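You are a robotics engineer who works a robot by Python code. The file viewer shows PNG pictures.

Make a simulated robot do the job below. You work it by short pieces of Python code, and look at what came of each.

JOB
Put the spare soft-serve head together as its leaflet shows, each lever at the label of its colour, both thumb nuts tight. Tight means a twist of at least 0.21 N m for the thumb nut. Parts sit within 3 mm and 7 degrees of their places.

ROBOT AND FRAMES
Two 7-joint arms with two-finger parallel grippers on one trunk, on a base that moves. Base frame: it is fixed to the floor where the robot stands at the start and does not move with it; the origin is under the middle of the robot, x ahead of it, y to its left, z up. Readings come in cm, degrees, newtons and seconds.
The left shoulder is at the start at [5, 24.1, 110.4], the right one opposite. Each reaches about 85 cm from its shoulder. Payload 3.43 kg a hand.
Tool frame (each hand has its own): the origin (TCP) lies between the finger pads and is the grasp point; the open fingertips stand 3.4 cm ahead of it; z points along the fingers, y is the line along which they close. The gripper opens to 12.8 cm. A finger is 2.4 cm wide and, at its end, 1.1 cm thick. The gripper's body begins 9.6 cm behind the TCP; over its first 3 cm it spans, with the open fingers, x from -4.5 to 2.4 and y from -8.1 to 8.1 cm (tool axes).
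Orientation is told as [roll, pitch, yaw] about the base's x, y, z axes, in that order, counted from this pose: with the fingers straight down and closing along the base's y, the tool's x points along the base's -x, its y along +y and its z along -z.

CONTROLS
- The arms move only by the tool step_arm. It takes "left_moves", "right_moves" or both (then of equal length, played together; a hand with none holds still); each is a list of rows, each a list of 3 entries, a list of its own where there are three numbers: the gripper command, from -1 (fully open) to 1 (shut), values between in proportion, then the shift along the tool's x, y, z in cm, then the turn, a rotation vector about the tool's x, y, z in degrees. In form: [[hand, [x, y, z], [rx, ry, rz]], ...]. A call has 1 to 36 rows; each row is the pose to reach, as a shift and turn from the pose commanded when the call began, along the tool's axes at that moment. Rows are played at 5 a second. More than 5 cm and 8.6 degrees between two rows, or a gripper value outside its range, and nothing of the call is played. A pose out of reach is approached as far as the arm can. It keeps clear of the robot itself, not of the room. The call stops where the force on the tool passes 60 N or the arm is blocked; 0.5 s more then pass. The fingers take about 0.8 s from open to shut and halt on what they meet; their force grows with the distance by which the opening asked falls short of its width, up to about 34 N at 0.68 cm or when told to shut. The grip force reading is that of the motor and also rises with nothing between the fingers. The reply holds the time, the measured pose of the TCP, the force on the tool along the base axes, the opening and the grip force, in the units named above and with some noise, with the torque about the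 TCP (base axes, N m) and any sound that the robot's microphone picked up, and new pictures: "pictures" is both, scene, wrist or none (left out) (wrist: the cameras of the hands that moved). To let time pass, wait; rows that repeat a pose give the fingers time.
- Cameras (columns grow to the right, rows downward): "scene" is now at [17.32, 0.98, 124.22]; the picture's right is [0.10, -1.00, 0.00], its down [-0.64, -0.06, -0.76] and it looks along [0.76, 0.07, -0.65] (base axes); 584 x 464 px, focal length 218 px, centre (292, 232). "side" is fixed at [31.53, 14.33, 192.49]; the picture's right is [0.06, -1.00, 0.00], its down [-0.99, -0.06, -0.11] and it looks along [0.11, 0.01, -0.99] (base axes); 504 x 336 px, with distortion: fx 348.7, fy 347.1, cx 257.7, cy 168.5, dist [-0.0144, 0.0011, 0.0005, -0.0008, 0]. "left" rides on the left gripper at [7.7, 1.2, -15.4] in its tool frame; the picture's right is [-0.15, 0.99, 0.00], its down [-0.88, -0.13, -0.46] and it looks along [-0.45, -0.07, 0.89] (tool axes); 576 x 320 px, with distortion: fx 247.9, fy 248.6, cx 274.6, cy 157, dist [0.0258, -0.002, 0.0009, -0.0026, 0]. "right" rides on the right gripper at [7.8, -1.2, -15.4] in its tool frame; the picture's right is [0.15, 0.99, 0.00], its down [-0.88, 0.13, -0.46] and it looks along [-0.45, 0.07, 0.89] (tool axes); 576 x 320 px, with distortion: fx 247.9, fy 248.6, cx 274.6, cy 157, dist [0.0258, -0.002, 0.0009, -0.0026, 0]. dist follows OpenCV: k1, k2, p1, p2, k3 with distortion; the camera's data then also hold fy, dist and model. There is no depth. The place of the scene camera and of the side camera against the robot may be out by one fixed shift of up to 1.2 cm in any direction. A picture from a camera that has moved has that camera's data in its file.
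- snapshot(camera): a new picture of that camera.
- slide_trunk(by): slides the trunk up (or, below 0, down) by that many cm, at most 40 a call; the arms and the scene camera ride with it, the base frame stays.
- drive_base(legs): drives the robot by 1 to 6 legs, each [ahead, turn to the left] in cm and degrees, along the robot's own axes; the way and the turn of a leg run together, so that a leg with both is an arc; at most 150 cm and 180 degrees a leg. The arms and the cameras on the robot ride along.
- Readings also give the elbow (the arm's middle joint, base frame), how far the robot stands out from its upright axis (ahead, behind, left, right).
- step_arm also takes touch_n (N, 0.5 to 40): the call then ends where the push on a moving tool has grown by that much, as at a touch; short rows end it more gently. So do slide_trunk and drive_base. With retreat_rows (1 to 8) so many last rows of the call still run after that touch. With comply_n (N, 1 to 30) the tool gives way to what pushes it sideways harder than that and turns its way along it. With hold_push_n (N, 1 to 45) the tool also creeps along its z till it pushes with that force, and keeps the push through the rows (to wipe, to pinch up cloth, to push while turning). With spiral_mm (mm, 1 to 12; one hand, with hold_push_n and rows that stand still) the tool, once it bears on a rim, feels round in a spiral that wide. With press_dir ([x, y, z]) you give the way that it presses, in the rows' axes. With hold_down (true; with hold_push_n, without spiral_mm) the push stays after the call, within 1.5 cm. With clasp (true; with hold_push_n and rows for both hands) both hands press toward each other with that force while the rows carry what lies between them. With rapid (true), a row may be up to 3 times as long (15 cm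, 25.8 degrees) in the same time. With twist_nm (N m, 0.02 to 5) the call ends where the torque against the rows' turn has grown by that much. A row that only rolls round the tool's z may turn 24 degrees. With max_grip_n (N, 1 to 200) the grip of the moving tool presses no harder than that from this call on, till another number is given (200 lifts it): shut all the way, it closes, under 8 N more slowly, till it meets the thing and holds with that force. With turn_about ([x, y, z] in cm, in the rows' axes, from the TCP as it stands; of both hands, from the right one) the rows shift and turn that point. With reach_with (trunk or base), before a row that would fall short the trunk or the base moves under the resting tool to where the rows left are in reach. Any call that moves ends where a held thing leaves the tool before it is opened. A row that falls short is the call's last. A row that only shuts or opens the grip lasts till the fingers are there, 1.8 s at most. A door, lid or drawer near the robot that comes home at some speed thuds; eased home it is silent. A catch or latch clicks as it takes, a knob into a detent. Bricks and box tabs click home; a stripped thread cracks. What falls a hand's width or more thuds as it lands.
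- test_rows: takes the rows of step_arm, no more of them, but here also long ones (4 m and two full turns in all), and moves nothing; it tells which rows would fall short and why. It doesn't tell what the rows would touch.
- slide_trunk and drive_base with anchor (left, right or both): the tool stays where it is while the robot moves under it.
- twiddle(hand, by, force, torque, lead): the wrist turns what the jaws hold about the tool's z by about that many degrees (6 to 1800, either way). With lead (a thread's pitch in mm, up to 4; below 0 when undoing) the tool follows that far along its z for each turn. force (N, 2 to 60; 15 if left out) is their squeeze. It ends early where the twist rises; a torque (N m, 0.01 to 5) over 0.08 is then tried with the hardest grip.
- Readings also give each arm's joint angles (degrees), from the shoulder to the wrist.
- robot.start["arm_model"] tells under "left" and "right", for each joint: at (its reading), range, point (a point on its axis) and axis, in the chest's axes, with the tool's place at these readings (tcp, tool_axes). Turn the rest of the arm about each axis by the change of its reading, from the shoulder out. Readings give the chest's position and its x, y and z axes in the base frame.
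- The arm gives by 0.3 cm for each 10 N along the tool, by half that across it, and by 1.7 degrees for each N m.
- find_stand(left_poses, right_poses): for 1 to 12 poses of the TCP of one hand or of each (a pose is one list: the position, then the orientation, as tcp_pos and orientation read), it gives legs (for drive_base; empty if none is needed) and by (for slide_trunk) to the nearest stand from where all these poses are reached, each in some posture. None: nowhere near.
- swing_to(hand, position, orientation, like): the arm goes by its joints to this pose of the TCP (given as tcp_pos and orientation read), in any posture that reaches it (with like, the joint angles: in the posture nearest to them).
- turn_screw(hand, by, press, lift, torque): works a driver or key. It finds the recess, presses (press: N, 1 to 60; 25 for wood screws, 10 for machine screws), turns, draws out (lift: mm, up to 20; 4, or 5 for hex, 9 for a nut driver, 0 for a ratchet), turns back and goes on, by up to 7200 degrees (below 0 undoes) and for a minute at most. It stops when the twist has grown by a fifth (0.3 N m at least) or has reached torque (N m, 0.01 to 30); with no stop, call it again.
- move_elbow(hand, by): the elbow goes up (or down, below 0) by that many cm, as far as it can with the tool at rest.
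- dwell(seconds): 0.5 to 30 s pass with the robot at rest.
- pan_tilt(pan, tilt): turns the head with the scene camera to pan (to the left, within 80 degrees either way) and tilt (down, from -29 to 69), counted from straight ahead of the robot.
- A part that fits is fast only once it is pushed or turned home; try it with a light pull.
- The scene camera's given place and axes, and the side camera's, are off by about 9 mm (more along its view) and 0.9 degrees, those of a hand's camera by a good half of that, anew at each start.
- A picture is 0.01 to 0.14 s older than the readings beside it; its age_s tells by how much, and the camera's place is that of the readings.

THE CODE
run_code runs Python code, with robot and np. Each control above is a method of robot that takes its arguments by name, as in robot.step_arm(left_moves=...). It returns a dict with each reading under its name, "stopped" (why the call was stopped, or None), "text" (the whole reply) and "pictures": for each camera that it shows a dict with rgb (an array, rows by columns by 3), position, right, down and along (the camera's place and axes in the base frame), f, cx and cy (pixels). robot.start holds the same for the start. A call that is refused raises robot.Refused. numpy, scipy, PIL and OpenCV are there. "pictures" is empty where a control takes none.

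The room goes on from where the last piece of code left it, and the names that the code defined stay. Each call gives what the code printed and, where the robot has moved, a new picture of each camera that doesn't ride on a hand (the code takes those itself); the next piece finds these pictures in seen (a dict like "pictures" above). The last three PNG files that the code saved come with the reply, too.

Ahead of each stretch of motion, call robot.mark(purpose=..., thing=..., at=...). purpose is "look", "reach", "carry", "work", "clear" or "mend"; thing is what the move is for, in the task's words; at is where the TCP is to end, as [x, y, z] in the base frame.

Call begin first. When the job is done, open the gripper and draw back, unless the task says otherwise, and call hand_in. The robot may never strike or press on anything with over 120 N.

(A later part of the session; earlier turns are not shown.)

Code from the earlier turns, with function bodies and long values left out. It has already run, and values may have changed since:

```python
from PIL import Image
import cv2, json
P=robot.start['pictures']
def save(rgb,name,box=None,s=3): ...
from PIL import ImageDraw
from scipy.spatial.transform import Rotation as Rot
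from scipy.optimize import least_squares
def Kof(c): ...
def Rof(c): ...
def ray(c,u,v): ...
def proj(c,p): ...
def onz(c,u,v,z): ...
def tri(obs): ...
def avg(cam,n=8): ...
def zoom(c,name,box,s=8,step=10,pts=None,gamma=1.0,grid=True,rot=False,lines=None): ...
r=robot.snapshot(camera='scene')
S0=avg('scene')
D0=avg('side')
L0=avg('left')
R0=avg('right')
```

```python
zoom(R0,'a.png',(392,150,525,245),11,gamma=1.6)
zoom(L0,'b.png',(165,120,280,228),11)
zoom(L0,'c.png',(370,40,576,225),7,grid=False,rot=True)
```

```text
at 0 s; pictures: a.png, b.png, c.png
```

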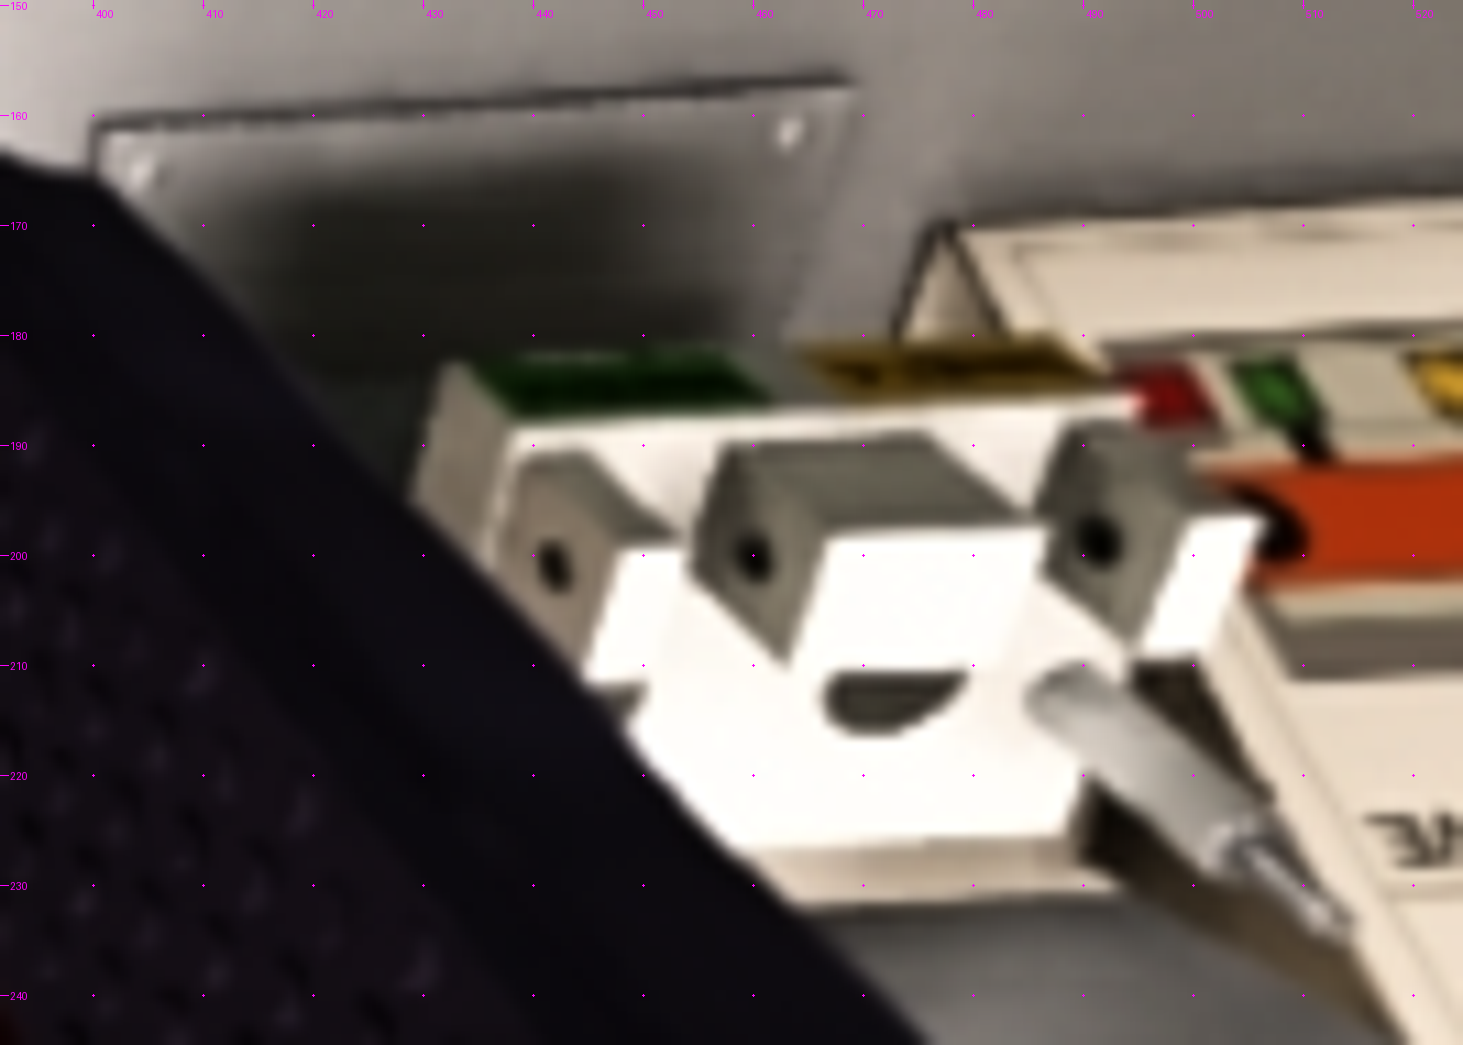

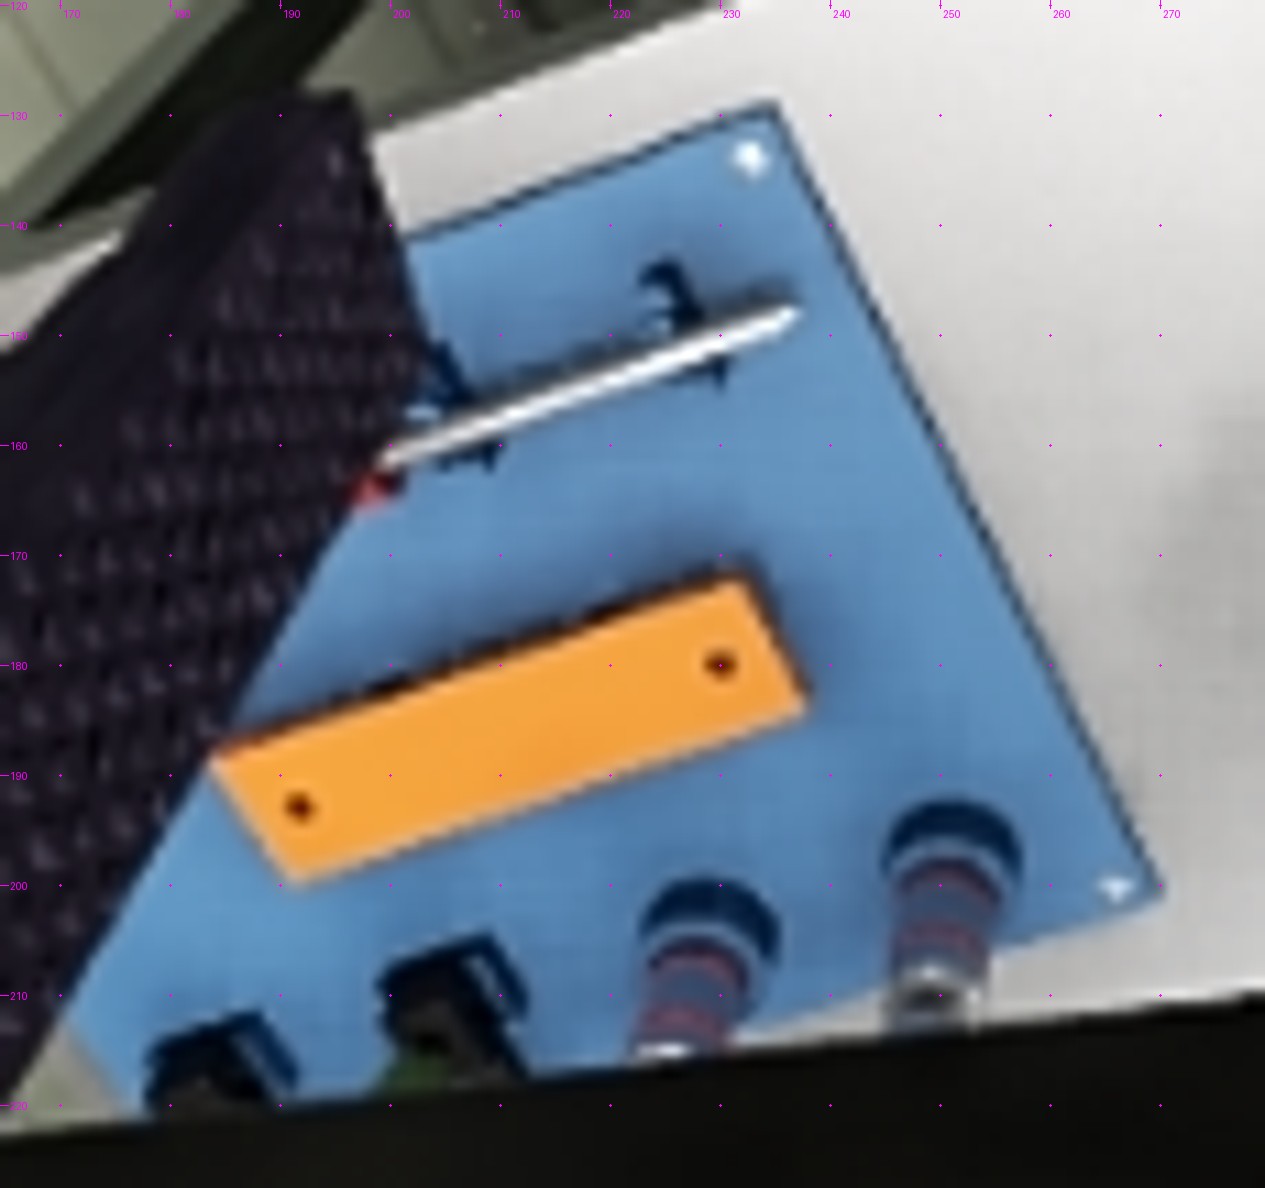

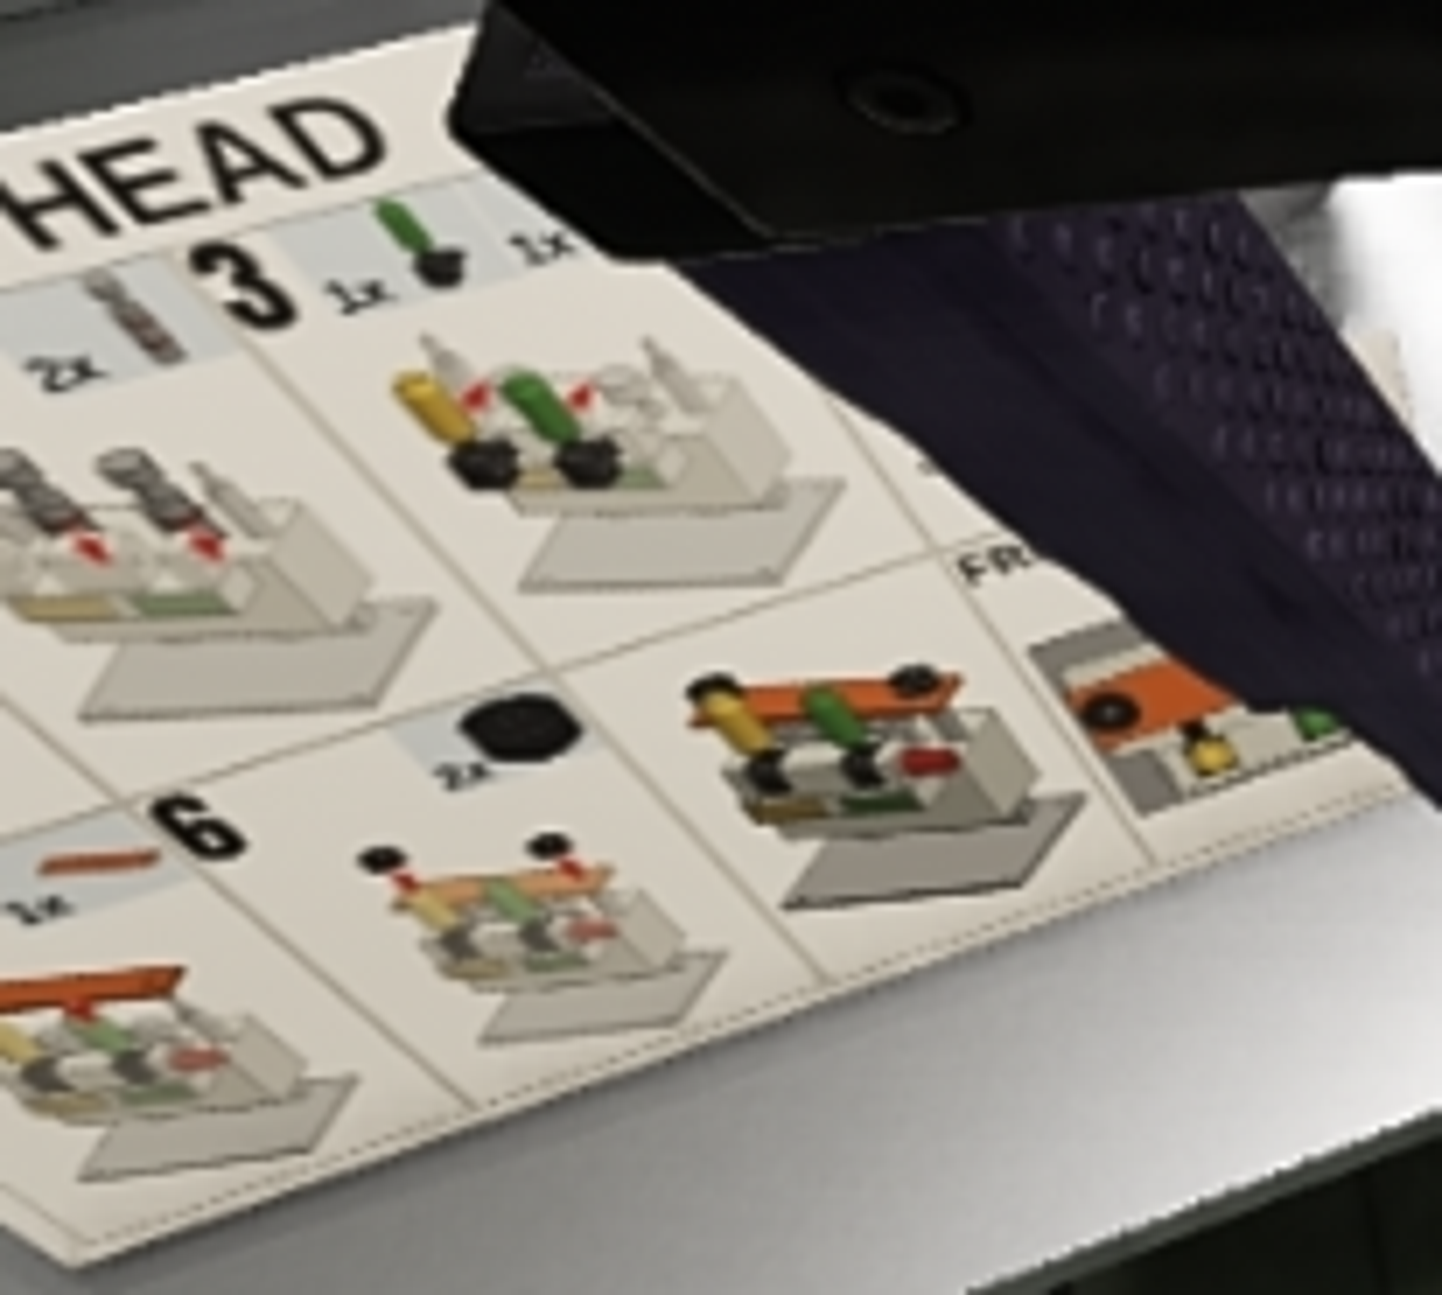

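```python
def Z(box,s): return lambda X,Y:(box[0]+X/s-.5,box[1]+Y/s-.5)
OBS=[] # (viewname, pointname, u, v)
def add(view,box,s,d):
    f=Z(box,s)
    for k,(X,Y) in d.items(): OBS.append((view,k,*f(X,Y)))
add('S0',(270,200),10,dict(tFL=(281,935),tFR=(1292,809),tBL=(166,351),hL=(416,538),hR=(806,497),pBL=(355,492),pBR=(830,441),pFR=(880,538),pFL=(381,595),n1=(898,697),n2=(1190,703),pin=(264,783),p1=(295,172),p2=(525,152),g=(762,155),y=(987,133)))
add('D0',(275,70),12,dict(tFL=(282,1042),tFR=(1230,867),tBL=(133,292),hL=(417,609),hR=(827,535),pBL=(353,547),pBR=(864,455),pFR=(891,596),pFL=(381,690),n1=(877,785),n2=(1158,782),pin=(275,918),p1=(308,248),p2=(568,202),g=(832,193),y=(1092,150)))
add('R0',(205,135),9,dict(tFL=(1240,156),tFR=(163,224),tBL=(1201,833),hL=(1019,578),hR=(580,604),pFL=(1077,510),pBL=(1074,638),pBR=(533,668),pFR=(520,541),n1=(557,362),n2=(247,337),pin=(1255,306),p1=(1146,1006)))
add('L0',(165,120),11,dict(tFL=(750,157),tBL=(1116,887),hL=(720,664),hR=(299,806),pFL=(741,577),pBL=(808,711),pBR=(295,886),pFR=(208,765),pin=(802,313)))
add('S0',(165,212),13,dict(bsL=(287,1038),bsR=(967,952),sL=(110,197),sR=(805,138),poR=(826,218),poL=(153,274),bBR=(924,259),bBL=(221,316),mFL=(350,548),mFR=(560,530),shL=(170,697),shR=(806,640),bFR=(910,480)))
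add('D0',(197,110),18,dict(bsL=(325,868),bsR=(1015,741),boL=(414,444),boR=(738,381),bBL=(145,272),bBR=(932,133),mFL=(525,718),mFR=(712,685),bFR=(995,480)))
add('L0',(280,98),13,dict(bsR=(177,413),bsL=(836,180),boR=(527,855),boL=(856,746),sR=(404,1122),mFR=(520,622),mFL=(733,556),shR=(283,600),shL=(912,381),bFR=(259,812),poR=(392,1060),poL=(1118,828)))
add('R0',(392,150),11,dict(bsR=(141,172),bsL=(790,132),sL=(1343,927),mFR=(828,540),mFL=(1045,525),shR=(512,428),shL=(1145,395),bBL=(1064,832),poL=(1243,850)))
R00=np.diag([-1.,1,-1])
def Rtool(o): return Rot.from_euler('xyz',o,degrees=True).as_matrix()@R00
def orient(R): return Rot.from_matrix(R@R00.T).as_euler('xyz',degrees=True)
V={'S0':(S0,'scene'),'D0':(D0,'side'),'R0':(R0,'right'),'L0':(L0,'left')}
CAL={k:np.zeros(6) for k in('scene','side','right','left')}
def corr(c,cal):
    # cal: shift (cm) and rotvec (deg) in the camera's own axes
    R=Rof(c); U,_,Vt=np.linalg.svd(R); R=U@Vt
    c2=dict(c); c2['position']=np.array(c['position'])+R.T@cal[:3]
    Rn=(R.T@Rot.from_rotvec(np.radians(cal[3:6])).as_matrix()).T
    c2['right'],c2['down'],c2['along']=Rn; return c2
def C(n): return corr(V[n][0],CAL[V[n][1]])
def fproj(c,P):
    q=(np.atleast_2d(P)-c['position'])@Rof(c).T; x=q[:,0]/q[:,2];y=q[:,1]/q[:,2]
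    k1,k2,p1,p2,k3=c.get('dist',np.zeros(5)); r2=x*x+y*y; k=1+k1*r2+k2*r2**2+k3*r2**3
    xd=x*k+2*p1*x*y+p2*(r2+2*x*x); yd=y*k+p1*(r2+2*y*y)+2*p2*x*y
    return np.c_[c['f']*xd+c['cx'],c.get('fy',c['f'])*yd+c['cy']]
PT={}
def BA(extra=None,verbose=True):
    names=sorted({o[1] for o in OBS if sum(p[1]==o[1] for p in OBS)>1}); cams=list(CAL)
    obs=[o for o in OBS if o[1] in names]
    x0=np.concatenate([CAL[k] for k in cams]+[tri([(C(o[0]),o[2],o[3]) for o in obs if o[1]==n])[0] for n in names])
    sig={'scene':[.8,.8,1,.6,.6,.6],'side':[.8,.8,1,.6,.6,.6],'right':[.25,.25,.4,.35,.35,.35],'left':[.25,.25,.4,.35,.35,.35]}
    byv={v:[o for o in obs if o[0]==v] for v in V}
    def res(x):
        cal={k:x[6*i:6*i+6] for i,k in enumerate(cams)}; p=dict(zip(names,x[24:].reshape(-1,3))); r=[]
        for v,os_ in byv.items():
            if not os_: continue
            c=corr(V[v][0],cal[V[v][1]])
            r.append(((fproj(c,np.array([p[o[1]] for o in os_]))-np.array([o[2:] for o in os_]))/.4).ravel())
        for k in cams: r.append(cal[k]/sig[k])
        if extra: r.append(np.array(extra(p,cal)))
        return np.concatenate(r)
    s=least_squares(res,x0,loss='soft_l1',f_scale=2)
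    for i,k in enumerate(cams): CAL[k]=s.x[6*i:6*i+6]
    PT.update(dict(zip(names,s.x[24:].reshape(-1,3))))
    if verbose:
        for k in cams: print(k,CAL[k])
        for n in names: print(n,PT[n],[ (o[0],round(float(np.linalg.norm(fproj(C(o[0]),PT[n])[0]-o[2:])),1)) for o in obs if o[1]==n])
    return s
def ex(p,cal):
    r=[]
    for g in (['tFL','tFR','tBL'],['hL','hR','pBL','pBR','pFR','pFL'],['bsL','bsR'],['boL','boR','bBL','bBR','bFR'],['sL','sR'],['p1','p2'],['n1','n2']):
        z=np.array([p[k][2] for k in g]); r+=list((z-z.mean())/.05)
    return r
s=BA(ex)
```

```text
scene [-0.706  0.475 -0.114 -0.882  0.771  0.178]
side [-0.527  0.397  0.025 -0.514 -0.16   0.737]
right [ 0.022 -0.102  0.538  0.191  0.079 -0.511]
left [-0.114  0.226 -0.475 -0.676 -0.103 -0.119]
bBL [55.319 32.851 86.515] [('S0', 0.7), ('D0', 0.4), ('R0', 0.3)]
bBR [58.35  19.568 86.507] [('S0', 0.1), ('D0', 0.1)]
bFR [52.309 18.185 86.501] [('S0', 0.2), ('D0', 0.1), ('L0', 0.2)]
boL [52.473 28.177 86.508] [('D0', 0.1), ('L0', 0.1)]
boR [53.805 22.654 86.506] [('D0', 0.1), ('L0', 0.1)]
bsL [46.438 30.634 75.738] [('S0', 0.4), ('D0', 0.1), ('L0', 0.4), ('R0', 0.1)]
bsR [49.451 17.872 75.734] [('S0', 0.6), ('D0', 0.1), ('L0', 0.5), ('R0', 0.3)]
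g [ 70.551 -10.274  84.773] [('S0', 0.1), ('D0', 0.1)]
hL [60.392 -0.563 78.021] [('S0', 0.2), ('D0', 0.1), ('R0', 0.1), ('L0', 0.2)]
hR [ 63.061 -11.965  78.018] [('S0', 0.2), ('D0', 0.1), ('R0', 0.2), ('L0', 0.2)]
mFL [47.32  25.707 89.307] [('S0', 0.3), ('D0', 0.2), ('L0', 0.3), ('R0', 0.2)]
mFR [48.113 22.49  89.211] [('S0', 0.3), ('D0', 0.4), ('L0', 0.2), ('R0', 0.4)]
n1 [ 56.097 -13.643  77.479] [('S0', 0.1), ('D0', 0.1), ('R0', 0.1)]
n2 [ 56.588 -21.51   77.478] [('S0', 0.1), ('D0', 0.1), ('R0', 0.1)]
p1 [68.289  3.583 84.792] [('S0', 0.3), ('D0', 0.2), ('R0', 0.3)]
p2 [69.965 -3.228 84.799] [('S0', 0.2), ('D0', 0.2)]
pBL [62.065  1.299 78.028] [('S0', 0.1), ('D0', 0.0), ('R0', 0.3), ('L0', 0.2)]
pBR [ 65.438 -12.901  78.014] [('S0', 0.0), ('D0', 0.1), ('R0', 0.2), ('L0', 0.3)]
pFL [58.051  0.424 78.022] [('S0', 0.1), ('D0', 0.1), ('R0', 0.0), ('L0', 0.1)]
pFR [ 61.426 -13.823  78.021] [('S0', 0.3), ('D0', 0.2), ('R0', 0.4), ('L0', 0.2)]
pin [51.402  3.285 77.991] [('S0', 0.3), ('D0', 0.6), ('R0', 0.2), ('L0', 0.4)]
poL [52.366 31.236 90.382] [('S0', 0.2), ('L0', 0.2), ('R0', 0.0)]
poR [54.982 19.8   90.397] [('S0', 0.0), ('L0', 0.0)]
sL [52.251 31.217 92.281] [('S0', 0.1), ('R0', 0.1)]
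sR [54.907 19.779 92.29 ] [('S0', 0.1), ('L0', 0.1)]
shL [46.113 29.162 86.459] [('S0', 0.2), ('L0', 0.1), ('R0', 0.2)]
shR [48.53  19.002 86.315] [('S0', 0.3), ('L0', 0.1), ('R0', 0.2)]
tBL [69.951  7.602 75.965] [('S0', 0.3), ('D0', 0.3), ('R0', 0.2), ('L0', 0.2)]
tFL [48.277  2.557 75.961] [('S0', 0.1), ('D0', 0.1), ('R0', 0.2), ('L0', 0.1)]
tFR [ 54.509 -24.074  75.96 ] [('S0', 0.2), ('D0', 0.3), ('R0', 0.1)]
y [ 72.013 -17.108  84.977] [('S0', 0.1), ('D0', 0.1)]
at 0 s; pictures: none, as the robot has not moved
```

```python
YAW=13.2
O=np.array([*((PT['boL']+PT['boR'])/2)[:2],0]); 
def Rz(d): return Rot.from_euler('z',d,degrees=True).as_matrix()
def loc(p): return (np.array(p)-O)@Rz(YAW)
def glo(p): return np.array(p)@Rz(YAW).T+O
for k in sorted(PT): print(k,loc(PT[k]).round(2))
for nm,ob in dict(leafTR=[('S0',151.3,164),('D0',177.3,83.3)],leafBR=[('S0',174,285),('D0',202,152.5)],bowlC=[('S0',234,203),('D0',235,71.5)],tubeTop=[('S0',165.5,170),('D0',167,53)],tableFR=[('S0',413.5,291.5),('D0',386.5,149.7)],tier=[('S0',302,199.5),('D0',301,49)]).items():
    p,e=tri([(C(v),u,w) for v,u,w in ob]); print(nm,p,loc(p),e)
zoom(S0,'a.png',(140,155,330,260),7)
zoom(D0,'b.png',(110,20,330,120),6)
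AM=robot.start['arm_model']
def FK(side,q,chest=np.zeros(3),head=0.,full=False):
    m=AM[side]; R=np.eye(3); t=np.zeros(3); pts=[];ax=[]
    for i in range(7):
        a=np.array(m['axis'][i]); a=a/np.linalg.norm(a); p=np.array(m['point'][i])
        pts.append(R@p+t); ax.append(R@a)
        Ri=cv2.Rodrigues(a*np.radians(q[i]-m['at'][i]))[0]
        t=R@(p-Ri@p)+t; R=R@Ri
    H=Rz(head); P_=H@(R@np.array(m['tcp'])+t)+chest; Rt=H@R@np.array(m['tool_axes']).T
    if full: return P_,Rt,np.array(pts)@H.T+chest,np.array(ax)@H.T
    return P_,Rt
def IK(side,p,R,q0,chest,head,it=60):
    rg=np.array(AM[side]['range']); q=np.array(q0,float); mid=rg.mean(1); half=(rg[:,1]-rg[:,0])/2
    for i in range(it):
        P_,Rt,pts,ax=FK(side,q,chest,head,True)
        e=np.r_[(p-P_)/30,cv2.Rodrigues(R@Rt.T)[0].ravel()]
        J=np.r_[np.cross(ax,P_-pts).T/30,ax.T]
        Jp=J.T@np.linalg.inv(J@J.T+1e-3*np.eye(6))
        g=-((q-mid)/half)**7*(0.3 if i<it-10 else 0)
        dq=Jp@e+(np.eye(7)-Jp@J)@g
        dq*=min(1,0.3/np.abs(dq).max()) if np.abs(dq).max()>0 else 1
        q=np.clip(q+np.degrees(dq),rg[:,0],rg[:,1])
    P_,Rt=FK(side,q,chest,head)
    return q,np.linalg.norm(P_-p),np.min(np.minimum(q-rg[:,0],rg[:,1]-q))
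print(FK('right',robot.start['right_joint angles'],np.array(robot.start['chest position']),0.1))
```

```text
bBL [ 3.82  6.74 86.51]
bBR [ 3.74 -6.88 86.51]
bFR [-2.46 -6.85 86.5 ]
boL [-0.02  2.84 86.51]
boR [ 0.02 -2.84 86.51]
bsL [-5.33  6.61 75.74]
bsR [-5.31 -6.5  75.73]
g [  8.8  -38.72  84.77]
hL [  1.13 -26.95  78.02]
hR [  1.12 -38.66  78.02]
mFL [-5.6   1.61 89.31]
mFR [-5.56 -1.7  89.21]
n1 [ -6.04 -38.7   77.48]
n2 [ -7.36 -46.47  77.48]
p1 [  9.76 -24.71  84.79]
p2 [  9.84 -31.73  84.8 ]
pBL [  3.18 -25.52  78.03]
pBR [  3.22 -40.11  78.01]
pFL [ -0.93 -25.45  78.02]
pFR [ -0.89 -40.09  78.02]
pin [ -6.74 -21.15  77.99]
poL [ 0.58  5.84 90.38]
poR [ 0.51 -5.89 90.4 ]
sL [ 0.46  5.85 92.28]
sR [ 0.43 -5.89 92.29]
shL [-5.98  5.25 86.46]
shR [-5.95 -5.19 86.32]
tBL [ 12.3  -21.18  75.96]
tFL [ -9.95 -21.14  75.96]
tFR [ -9.97 -48.49  75.96]
y [  8.67 -45.71  84.98]
leafTR [ 62.745  38.316 102.046] [ 12.298  10.366 102.046] [0.05, 0.05]
leafBR [48.098 35.033 75.504] [-2.712 10.515 75.504] [0.05, 0.05]
bowlC [73.474 24.625 84.951] [19.617 -5.413 84.951] [0.01, 0.01]
tubeTop [74.336 43.91  94.823] [24.86  13.166 94.823] [0.05, 0.05]
tableFR [ 52.247 -27.744  74.6  ] [-13.007 -51.552  74.6  ] [0.02, 0.02]
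tier [84.053  3.355 80.752] [ 25.06  -28.537  80.752] [0.01, 0.01]
(array([ 34.114, -14.938, 111.743]), array([[-1.   , -0.001, -0.   ],
       [-0.001,  1.   , -0.001],
       [ 0.   , -0.001, -1.   ]]))
at 0 s; pictures: a.png, b.png
```

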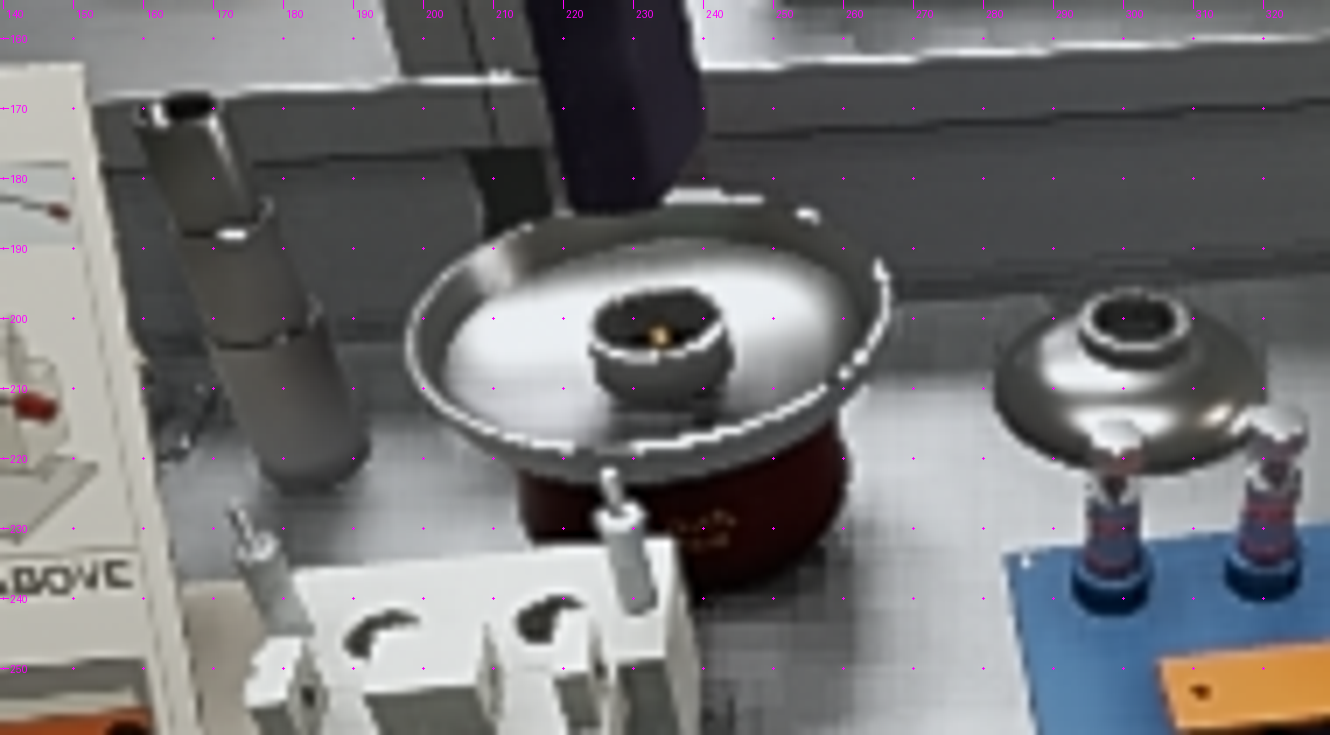

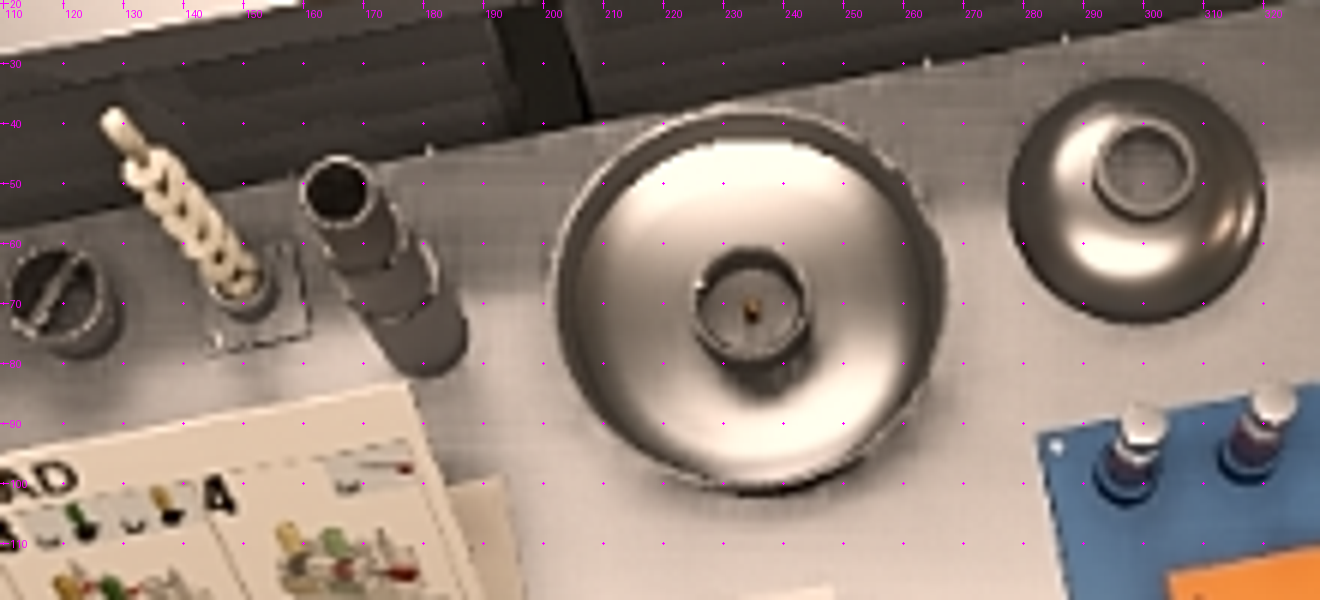

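```python
def RT(yaw=0,pitch=0,roll=0): return Rz(YAW)@Rtool([roll,pitch,yaw])   # in the work's frame
need=[((9.8,-24.7,87),0),((9.8,-31.7,87),0),((9.8,-31.7,102),0),((0,2.84,103),0),((0,2.84,92),0),((8.7,-45.7,84),0),((8.7,-45.7,99),0),((-8,2.84,96),0),((-4,2.84,96),0),
      ((-6.7,-33.5,80.5),90),((-4,-18,90.5),90),((-4,-6.5,90.5),90),((1.1,-32.8,80.5),90),((.45,0,98),90),((-6,-38.7,80),0),((-7.4,-46.5,80),0),((.45,5.85,95),60),((.45,5.85,95),-60),((.45,-5.85,95),60),((.45,-5.85,95),-60)]
q0=robot.start['right_joint angles']
def arc(d,th,x=.46,y=-.06,h=.1):
    t=np.radians(th); 
    v=np.array([d*np.sin(t)/t,d*(1-np.cos(t))/t,0]) if abs(t)>1e-6 else np.array([d,0,0])
    p=np.array([x,y,0])+Rz(h)@v; return p[0],p[1],h+th
import time; t0=time.time()
for d,th,dz in [(14,25,0),(18,25,0),(18,13,0),(14,35,0),(18,35,0),(14,25,8),(18,25,8)]:
    x,y,h=arc(d,th); chest=np.array([x,y,110.42+dz])+Rz(h)@np.array([-.44,.16,0])
    out=[];q=q0
    for p,yw in need:
        q,e,m=IK('right',glo(p),RT(yw),q,chest,h,40); out.append(int(m) if e<.2 else -round(e))
    print(d,th,dz,loc([x,y,0]).round(0),out,time.time()-t0)
```

```text
14 25 0 [-43. -13.   0.] [29, 28, 17, 19, 21, 27, 12, 21, 22, 0, 0, 0, 0, 0, 12, 14, 13, 15, 17, 31] 0.7617177963256836
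18 25 0 [-39. -13.   0.] [29, 28, 17, 20, 22, 30, 10, 20, 21, 0, 0, 5, 0, 0, 4, 6, 16, 16, 24, 33] 1.4790301322937012
18 13 0 [-39. -15.   0.] [30, 30, 21, 0, 3, 31, 18, 4, 4, 0, 0, 0, 0, 0, 14, 13, -4, -4, 15, 19] 2.231379508972168
14 35 0 [-43. -12.   0.] [26, 25, 11, 25, 32, 25, 3, 31, 31, 0, 0, 4, 0, 0, 6, 10, 22, 29, 24, 30] 2.930176019668579
18 35 0 [-39. -11.   0.] [26, 25, 9, 26, 33, 27, 3, 30, 32, -3, 4, 11, 0, 2, 0, 4, 25, 31, 26, 31] 3.5768752098083496
14 25 8 [-43. -13.   0.] [34, 35, 22, 21, 22, 27, 20, 22, 22, 0, 0, 0, 0, 0, 18, 20, 15, 16, 19, 33] 4.2229626178741455
18 25 8 [-39. -13.   0.] [34, 34, 22, 22, 22, 31, 19, 20, 21, 0, 1, 6, 0, 0, 11, 13, 17, 16, 26, 35] 4.861478328704834
at 0 s; pictures: none, as the robot has not moved
```

```python
need=[((9.8,-24.7,87),0),((9.8,-31.7,102),0),((0,2.84,103),0),((0,2.84,92),0),((8.7,-45.7,84),0),((8.7,-45.7,99),0),((-8,2.84,96),0),
      ((-6.7,-33.5,80.5),-90),((-4,-18,90.5),-90),((-4,-6.5,90.5),-90),((1.1,-32.8,80.5),-90),((.45,0,98),-90),((-6,-38.7,80),-60),((-7.4,-46.5,80),-60),((.45,5.85,95),30),((.45,5.85,95),-120),((.45,-5.85,95),30),((.45,-5.85,95),-120)]
for d,th,dz in [(14,25,0),(14,25,5),(16,25,5),(15,30,5),(13,30,5)]:
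    x,y,h=arc(d,th); chest=np.array([x,y,110.42+dz])+Rz(h)@np.array([-.44,.16,0])
    out=[];q=q0;qs=[]
    for p,yw in need:
        q,e,m=IK('right',glo(p),RT(yw),q,chest,h,40); out.append(int(m) if e<.2 else -round(e)); qs.append(q)
    print(d,th,dz,loc([x,y,0]).round(0),out)
    if (d,th,dz)==(15,30,5): print(np.array(qs).round(0))
def opt(R): return orient(R).round(2).tolist()
print(robot.find_stand(right_poses=[[*glo(p).round(1).tolist(),*opt(RT(yw))] for p,yw in [need[i] for i in (0,2,4,7,9,11,13,14)]])['text'])
zoom(S0,'a.png',(0,270,440,464),3,step=20)
zoom(D0,'b.png',(150,150,440,336),4,step=20)
```

```text
14 25 0 [-43. -13.   0.] [29, 17, 19, 21, 27, 12, 21, 10, 25, 33, 27, 26, 12, 14, 15, 15, 28, 32]
14 25 5 [-43. -13.   0.] [32, 20, 21, 22, 27, 17, 22, 14, 25, 34, 30, 27, 16, 17, 16, 15, 30, 34]
16 25 5 [-41. -13.   0.] [32, 20, 21, 22, 29, 16, 21, 10, 21, 35, 26, 27, 12, 13, 16, 16, 31, 35]
15 30 5 [-42. -12.   0.] [31, 18, 28, 30, 27, 13, 28, 8, 18, 34, 24, 29, 11, 13, 25, 24, 31, 34]
[[  87.   53.  -95.  101.  -93.   83. -116.]
 [ 114.   62. -103.  101.  -77.   97. -125.]
 [ 114.    6. -101.   80.  -65.   87.  -93.]
 [  99.    7. -102.   84.  -79.   81.  -88.]
 [  83.   82.  -96.  100.  -93.   77. -144.]
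 [ 102.   82.  -90.  101.  -86.  101. -144.]
 [ 105.    6.  -98.   97.  -75.   82.  -74.]
 [  72.   80.  -99.  136. -111.   74.  -14.]
 [  95.   47.  -98.  126.  -90.   85.    5.]
 [  97.   24. -101.  110.  -86.   81.   11.]
 [  75.   73.  -96.  120. -104.   75.  -24.]
 [ 106.   13.  -99.   88.  -74.   85.    0.]
 [  69.   90.  -97.  133. -110.   70.  -56.]
 [  56.  104.  -88.  130. -106.   61.  -72.]
 [  99.    2.  -96.   75.  -80.   87. -121.]
 [ 103.    1. -101.   75.  -75.   83.   29.]
 [ 103.   24.  -99.  100.  -79.   84. -118.]
 [ 106.   23. -103.  100.  -77.   81.   31.]]
13 30 5 [-44. -12.   0.] [31, 18, 27, 30, 25, 14, 29, 12, 21, 33, 28, 29, 14, 16, 24, 23, 30, 33]
legs: [[0.0, 45.0], [21.21, 0.0], [0.0, -30.0]]
by: 0.0
at 0 s; pictures: scene, side, a.png, b.png
```

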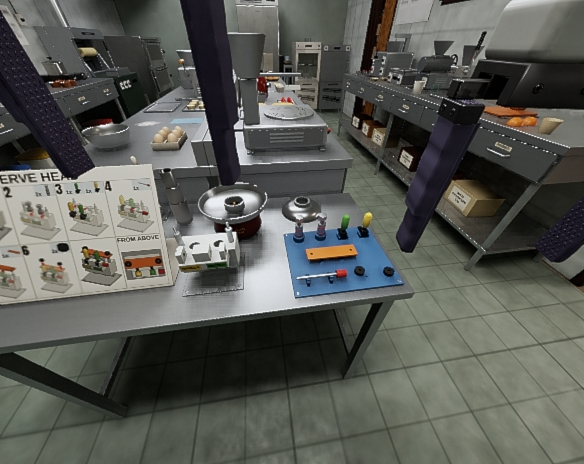

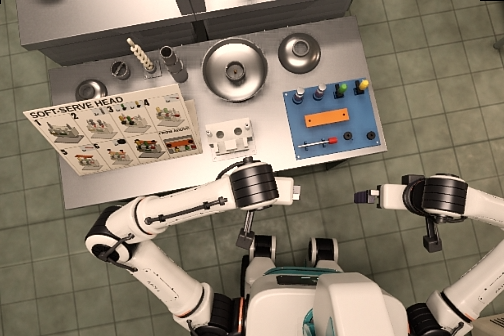

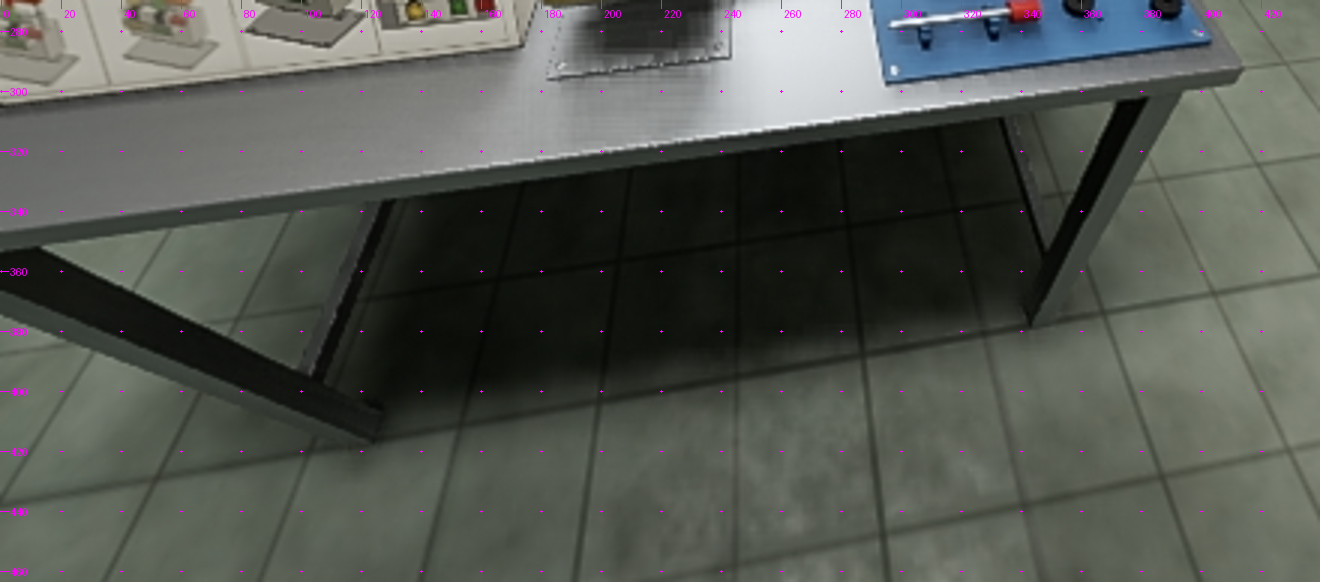

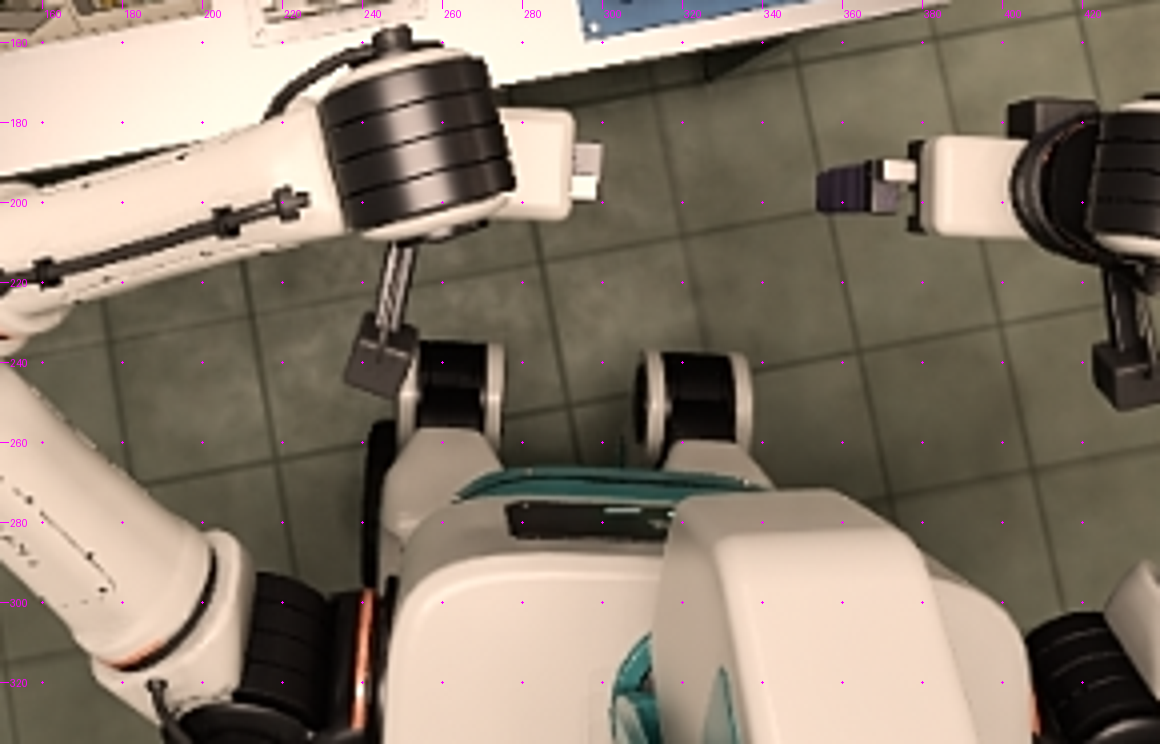

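```python
robot.mark(purpose="reach",thing="soft-serve head and its parts tray",at=[50.1,6.0,111.7])
r=robot.drive_base(legs=[[13.5,28]]); print(r['text']); LAST=r
```

```text
clock: 2.1
left_tcp_pos: [34.85, 33.19, 118.42]
left_orientation: [0.0, 0.0, 28.6]
left_ft_force: [-0.1, -0.2, -0.5]
left_torque: [-0.03, 0.01, 0.02]
left_opening: 12.82
left_grip_force: 0.1
left_joint angles: [131.3, 36.0, -81.6, 96.8, 130.6, -115.2, 72.9]
left_elbow: [14.73, 50.59, 127.85]
right_tcp_pos: [49.75, 6.26, 111.66]
right_orientation: [0.1, 0.0, 28.5]
right_ft_force: [0.2, 0.0, 0.1]
right_torque: [-0.01, -0.01, -0.06]
right_opening: 12.78
right_grip_force: 0.0
right_joint angles: [114.0, 36.9, -69.5, 107.4, -58.4, 115.2, -98.6]
right_elbow: [57.19, -19.47, 121.62]
trunk travel left (down, up): [-27.5, 12.6]
robot x, y, heading: [12.59, 3.41, 28.5]
stands out: [38.6, 28.0, 47.2, 47.9]
chest position: [12.65, 3.13, 110.37]
chest axes: [[0.8787, 0.4773, -0.0002], [-0.4773, 0.8787, -0.0002], [0.0001, 0.0002, 1.0]]
head pan, tilt: [5.5, 40.4]
at 2 s; pictures: scene, side
```

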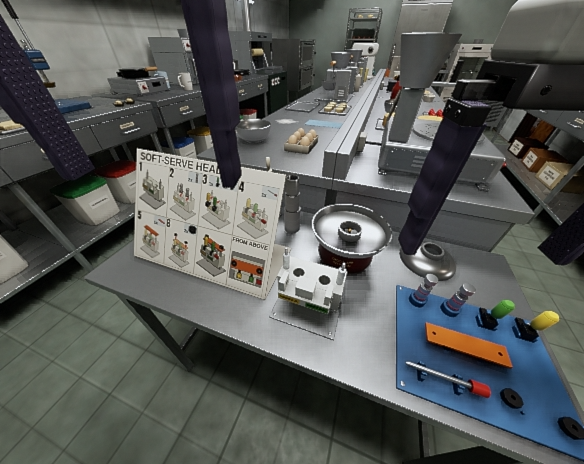

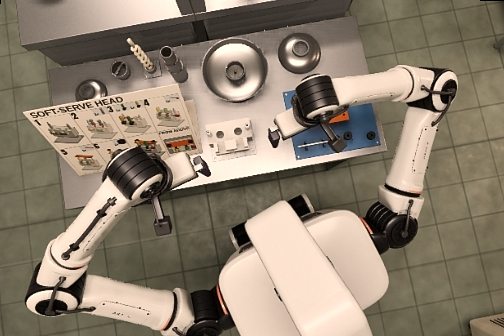

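```python
S1=avg('scene');L1=avg('left');R1=avg('right')
V.update(S1=(S1,'scene'),L1=(L1,'left'),R1=(R1,'right'))
def vis(n,box):
    ks=[k for k in PT]; uv=fproj(C(n),np.array([PT[k] for k in ks]))
    return {k:u for k,u in zip(ks,uv) if box[0]<u[0]<box[2] and box[1]<u[1]<box[3]}
save(L1['rgb'],'a.png',None,2.5)
save(R1['rgb'],'b.png',None,2.5)
box=(390,265,584,450); zoom(S1,'c.png',box,7,pts=list(vis('S1',box).values()))
```

```text
at 2 s; pictures: a.png, b.png, c.png
```

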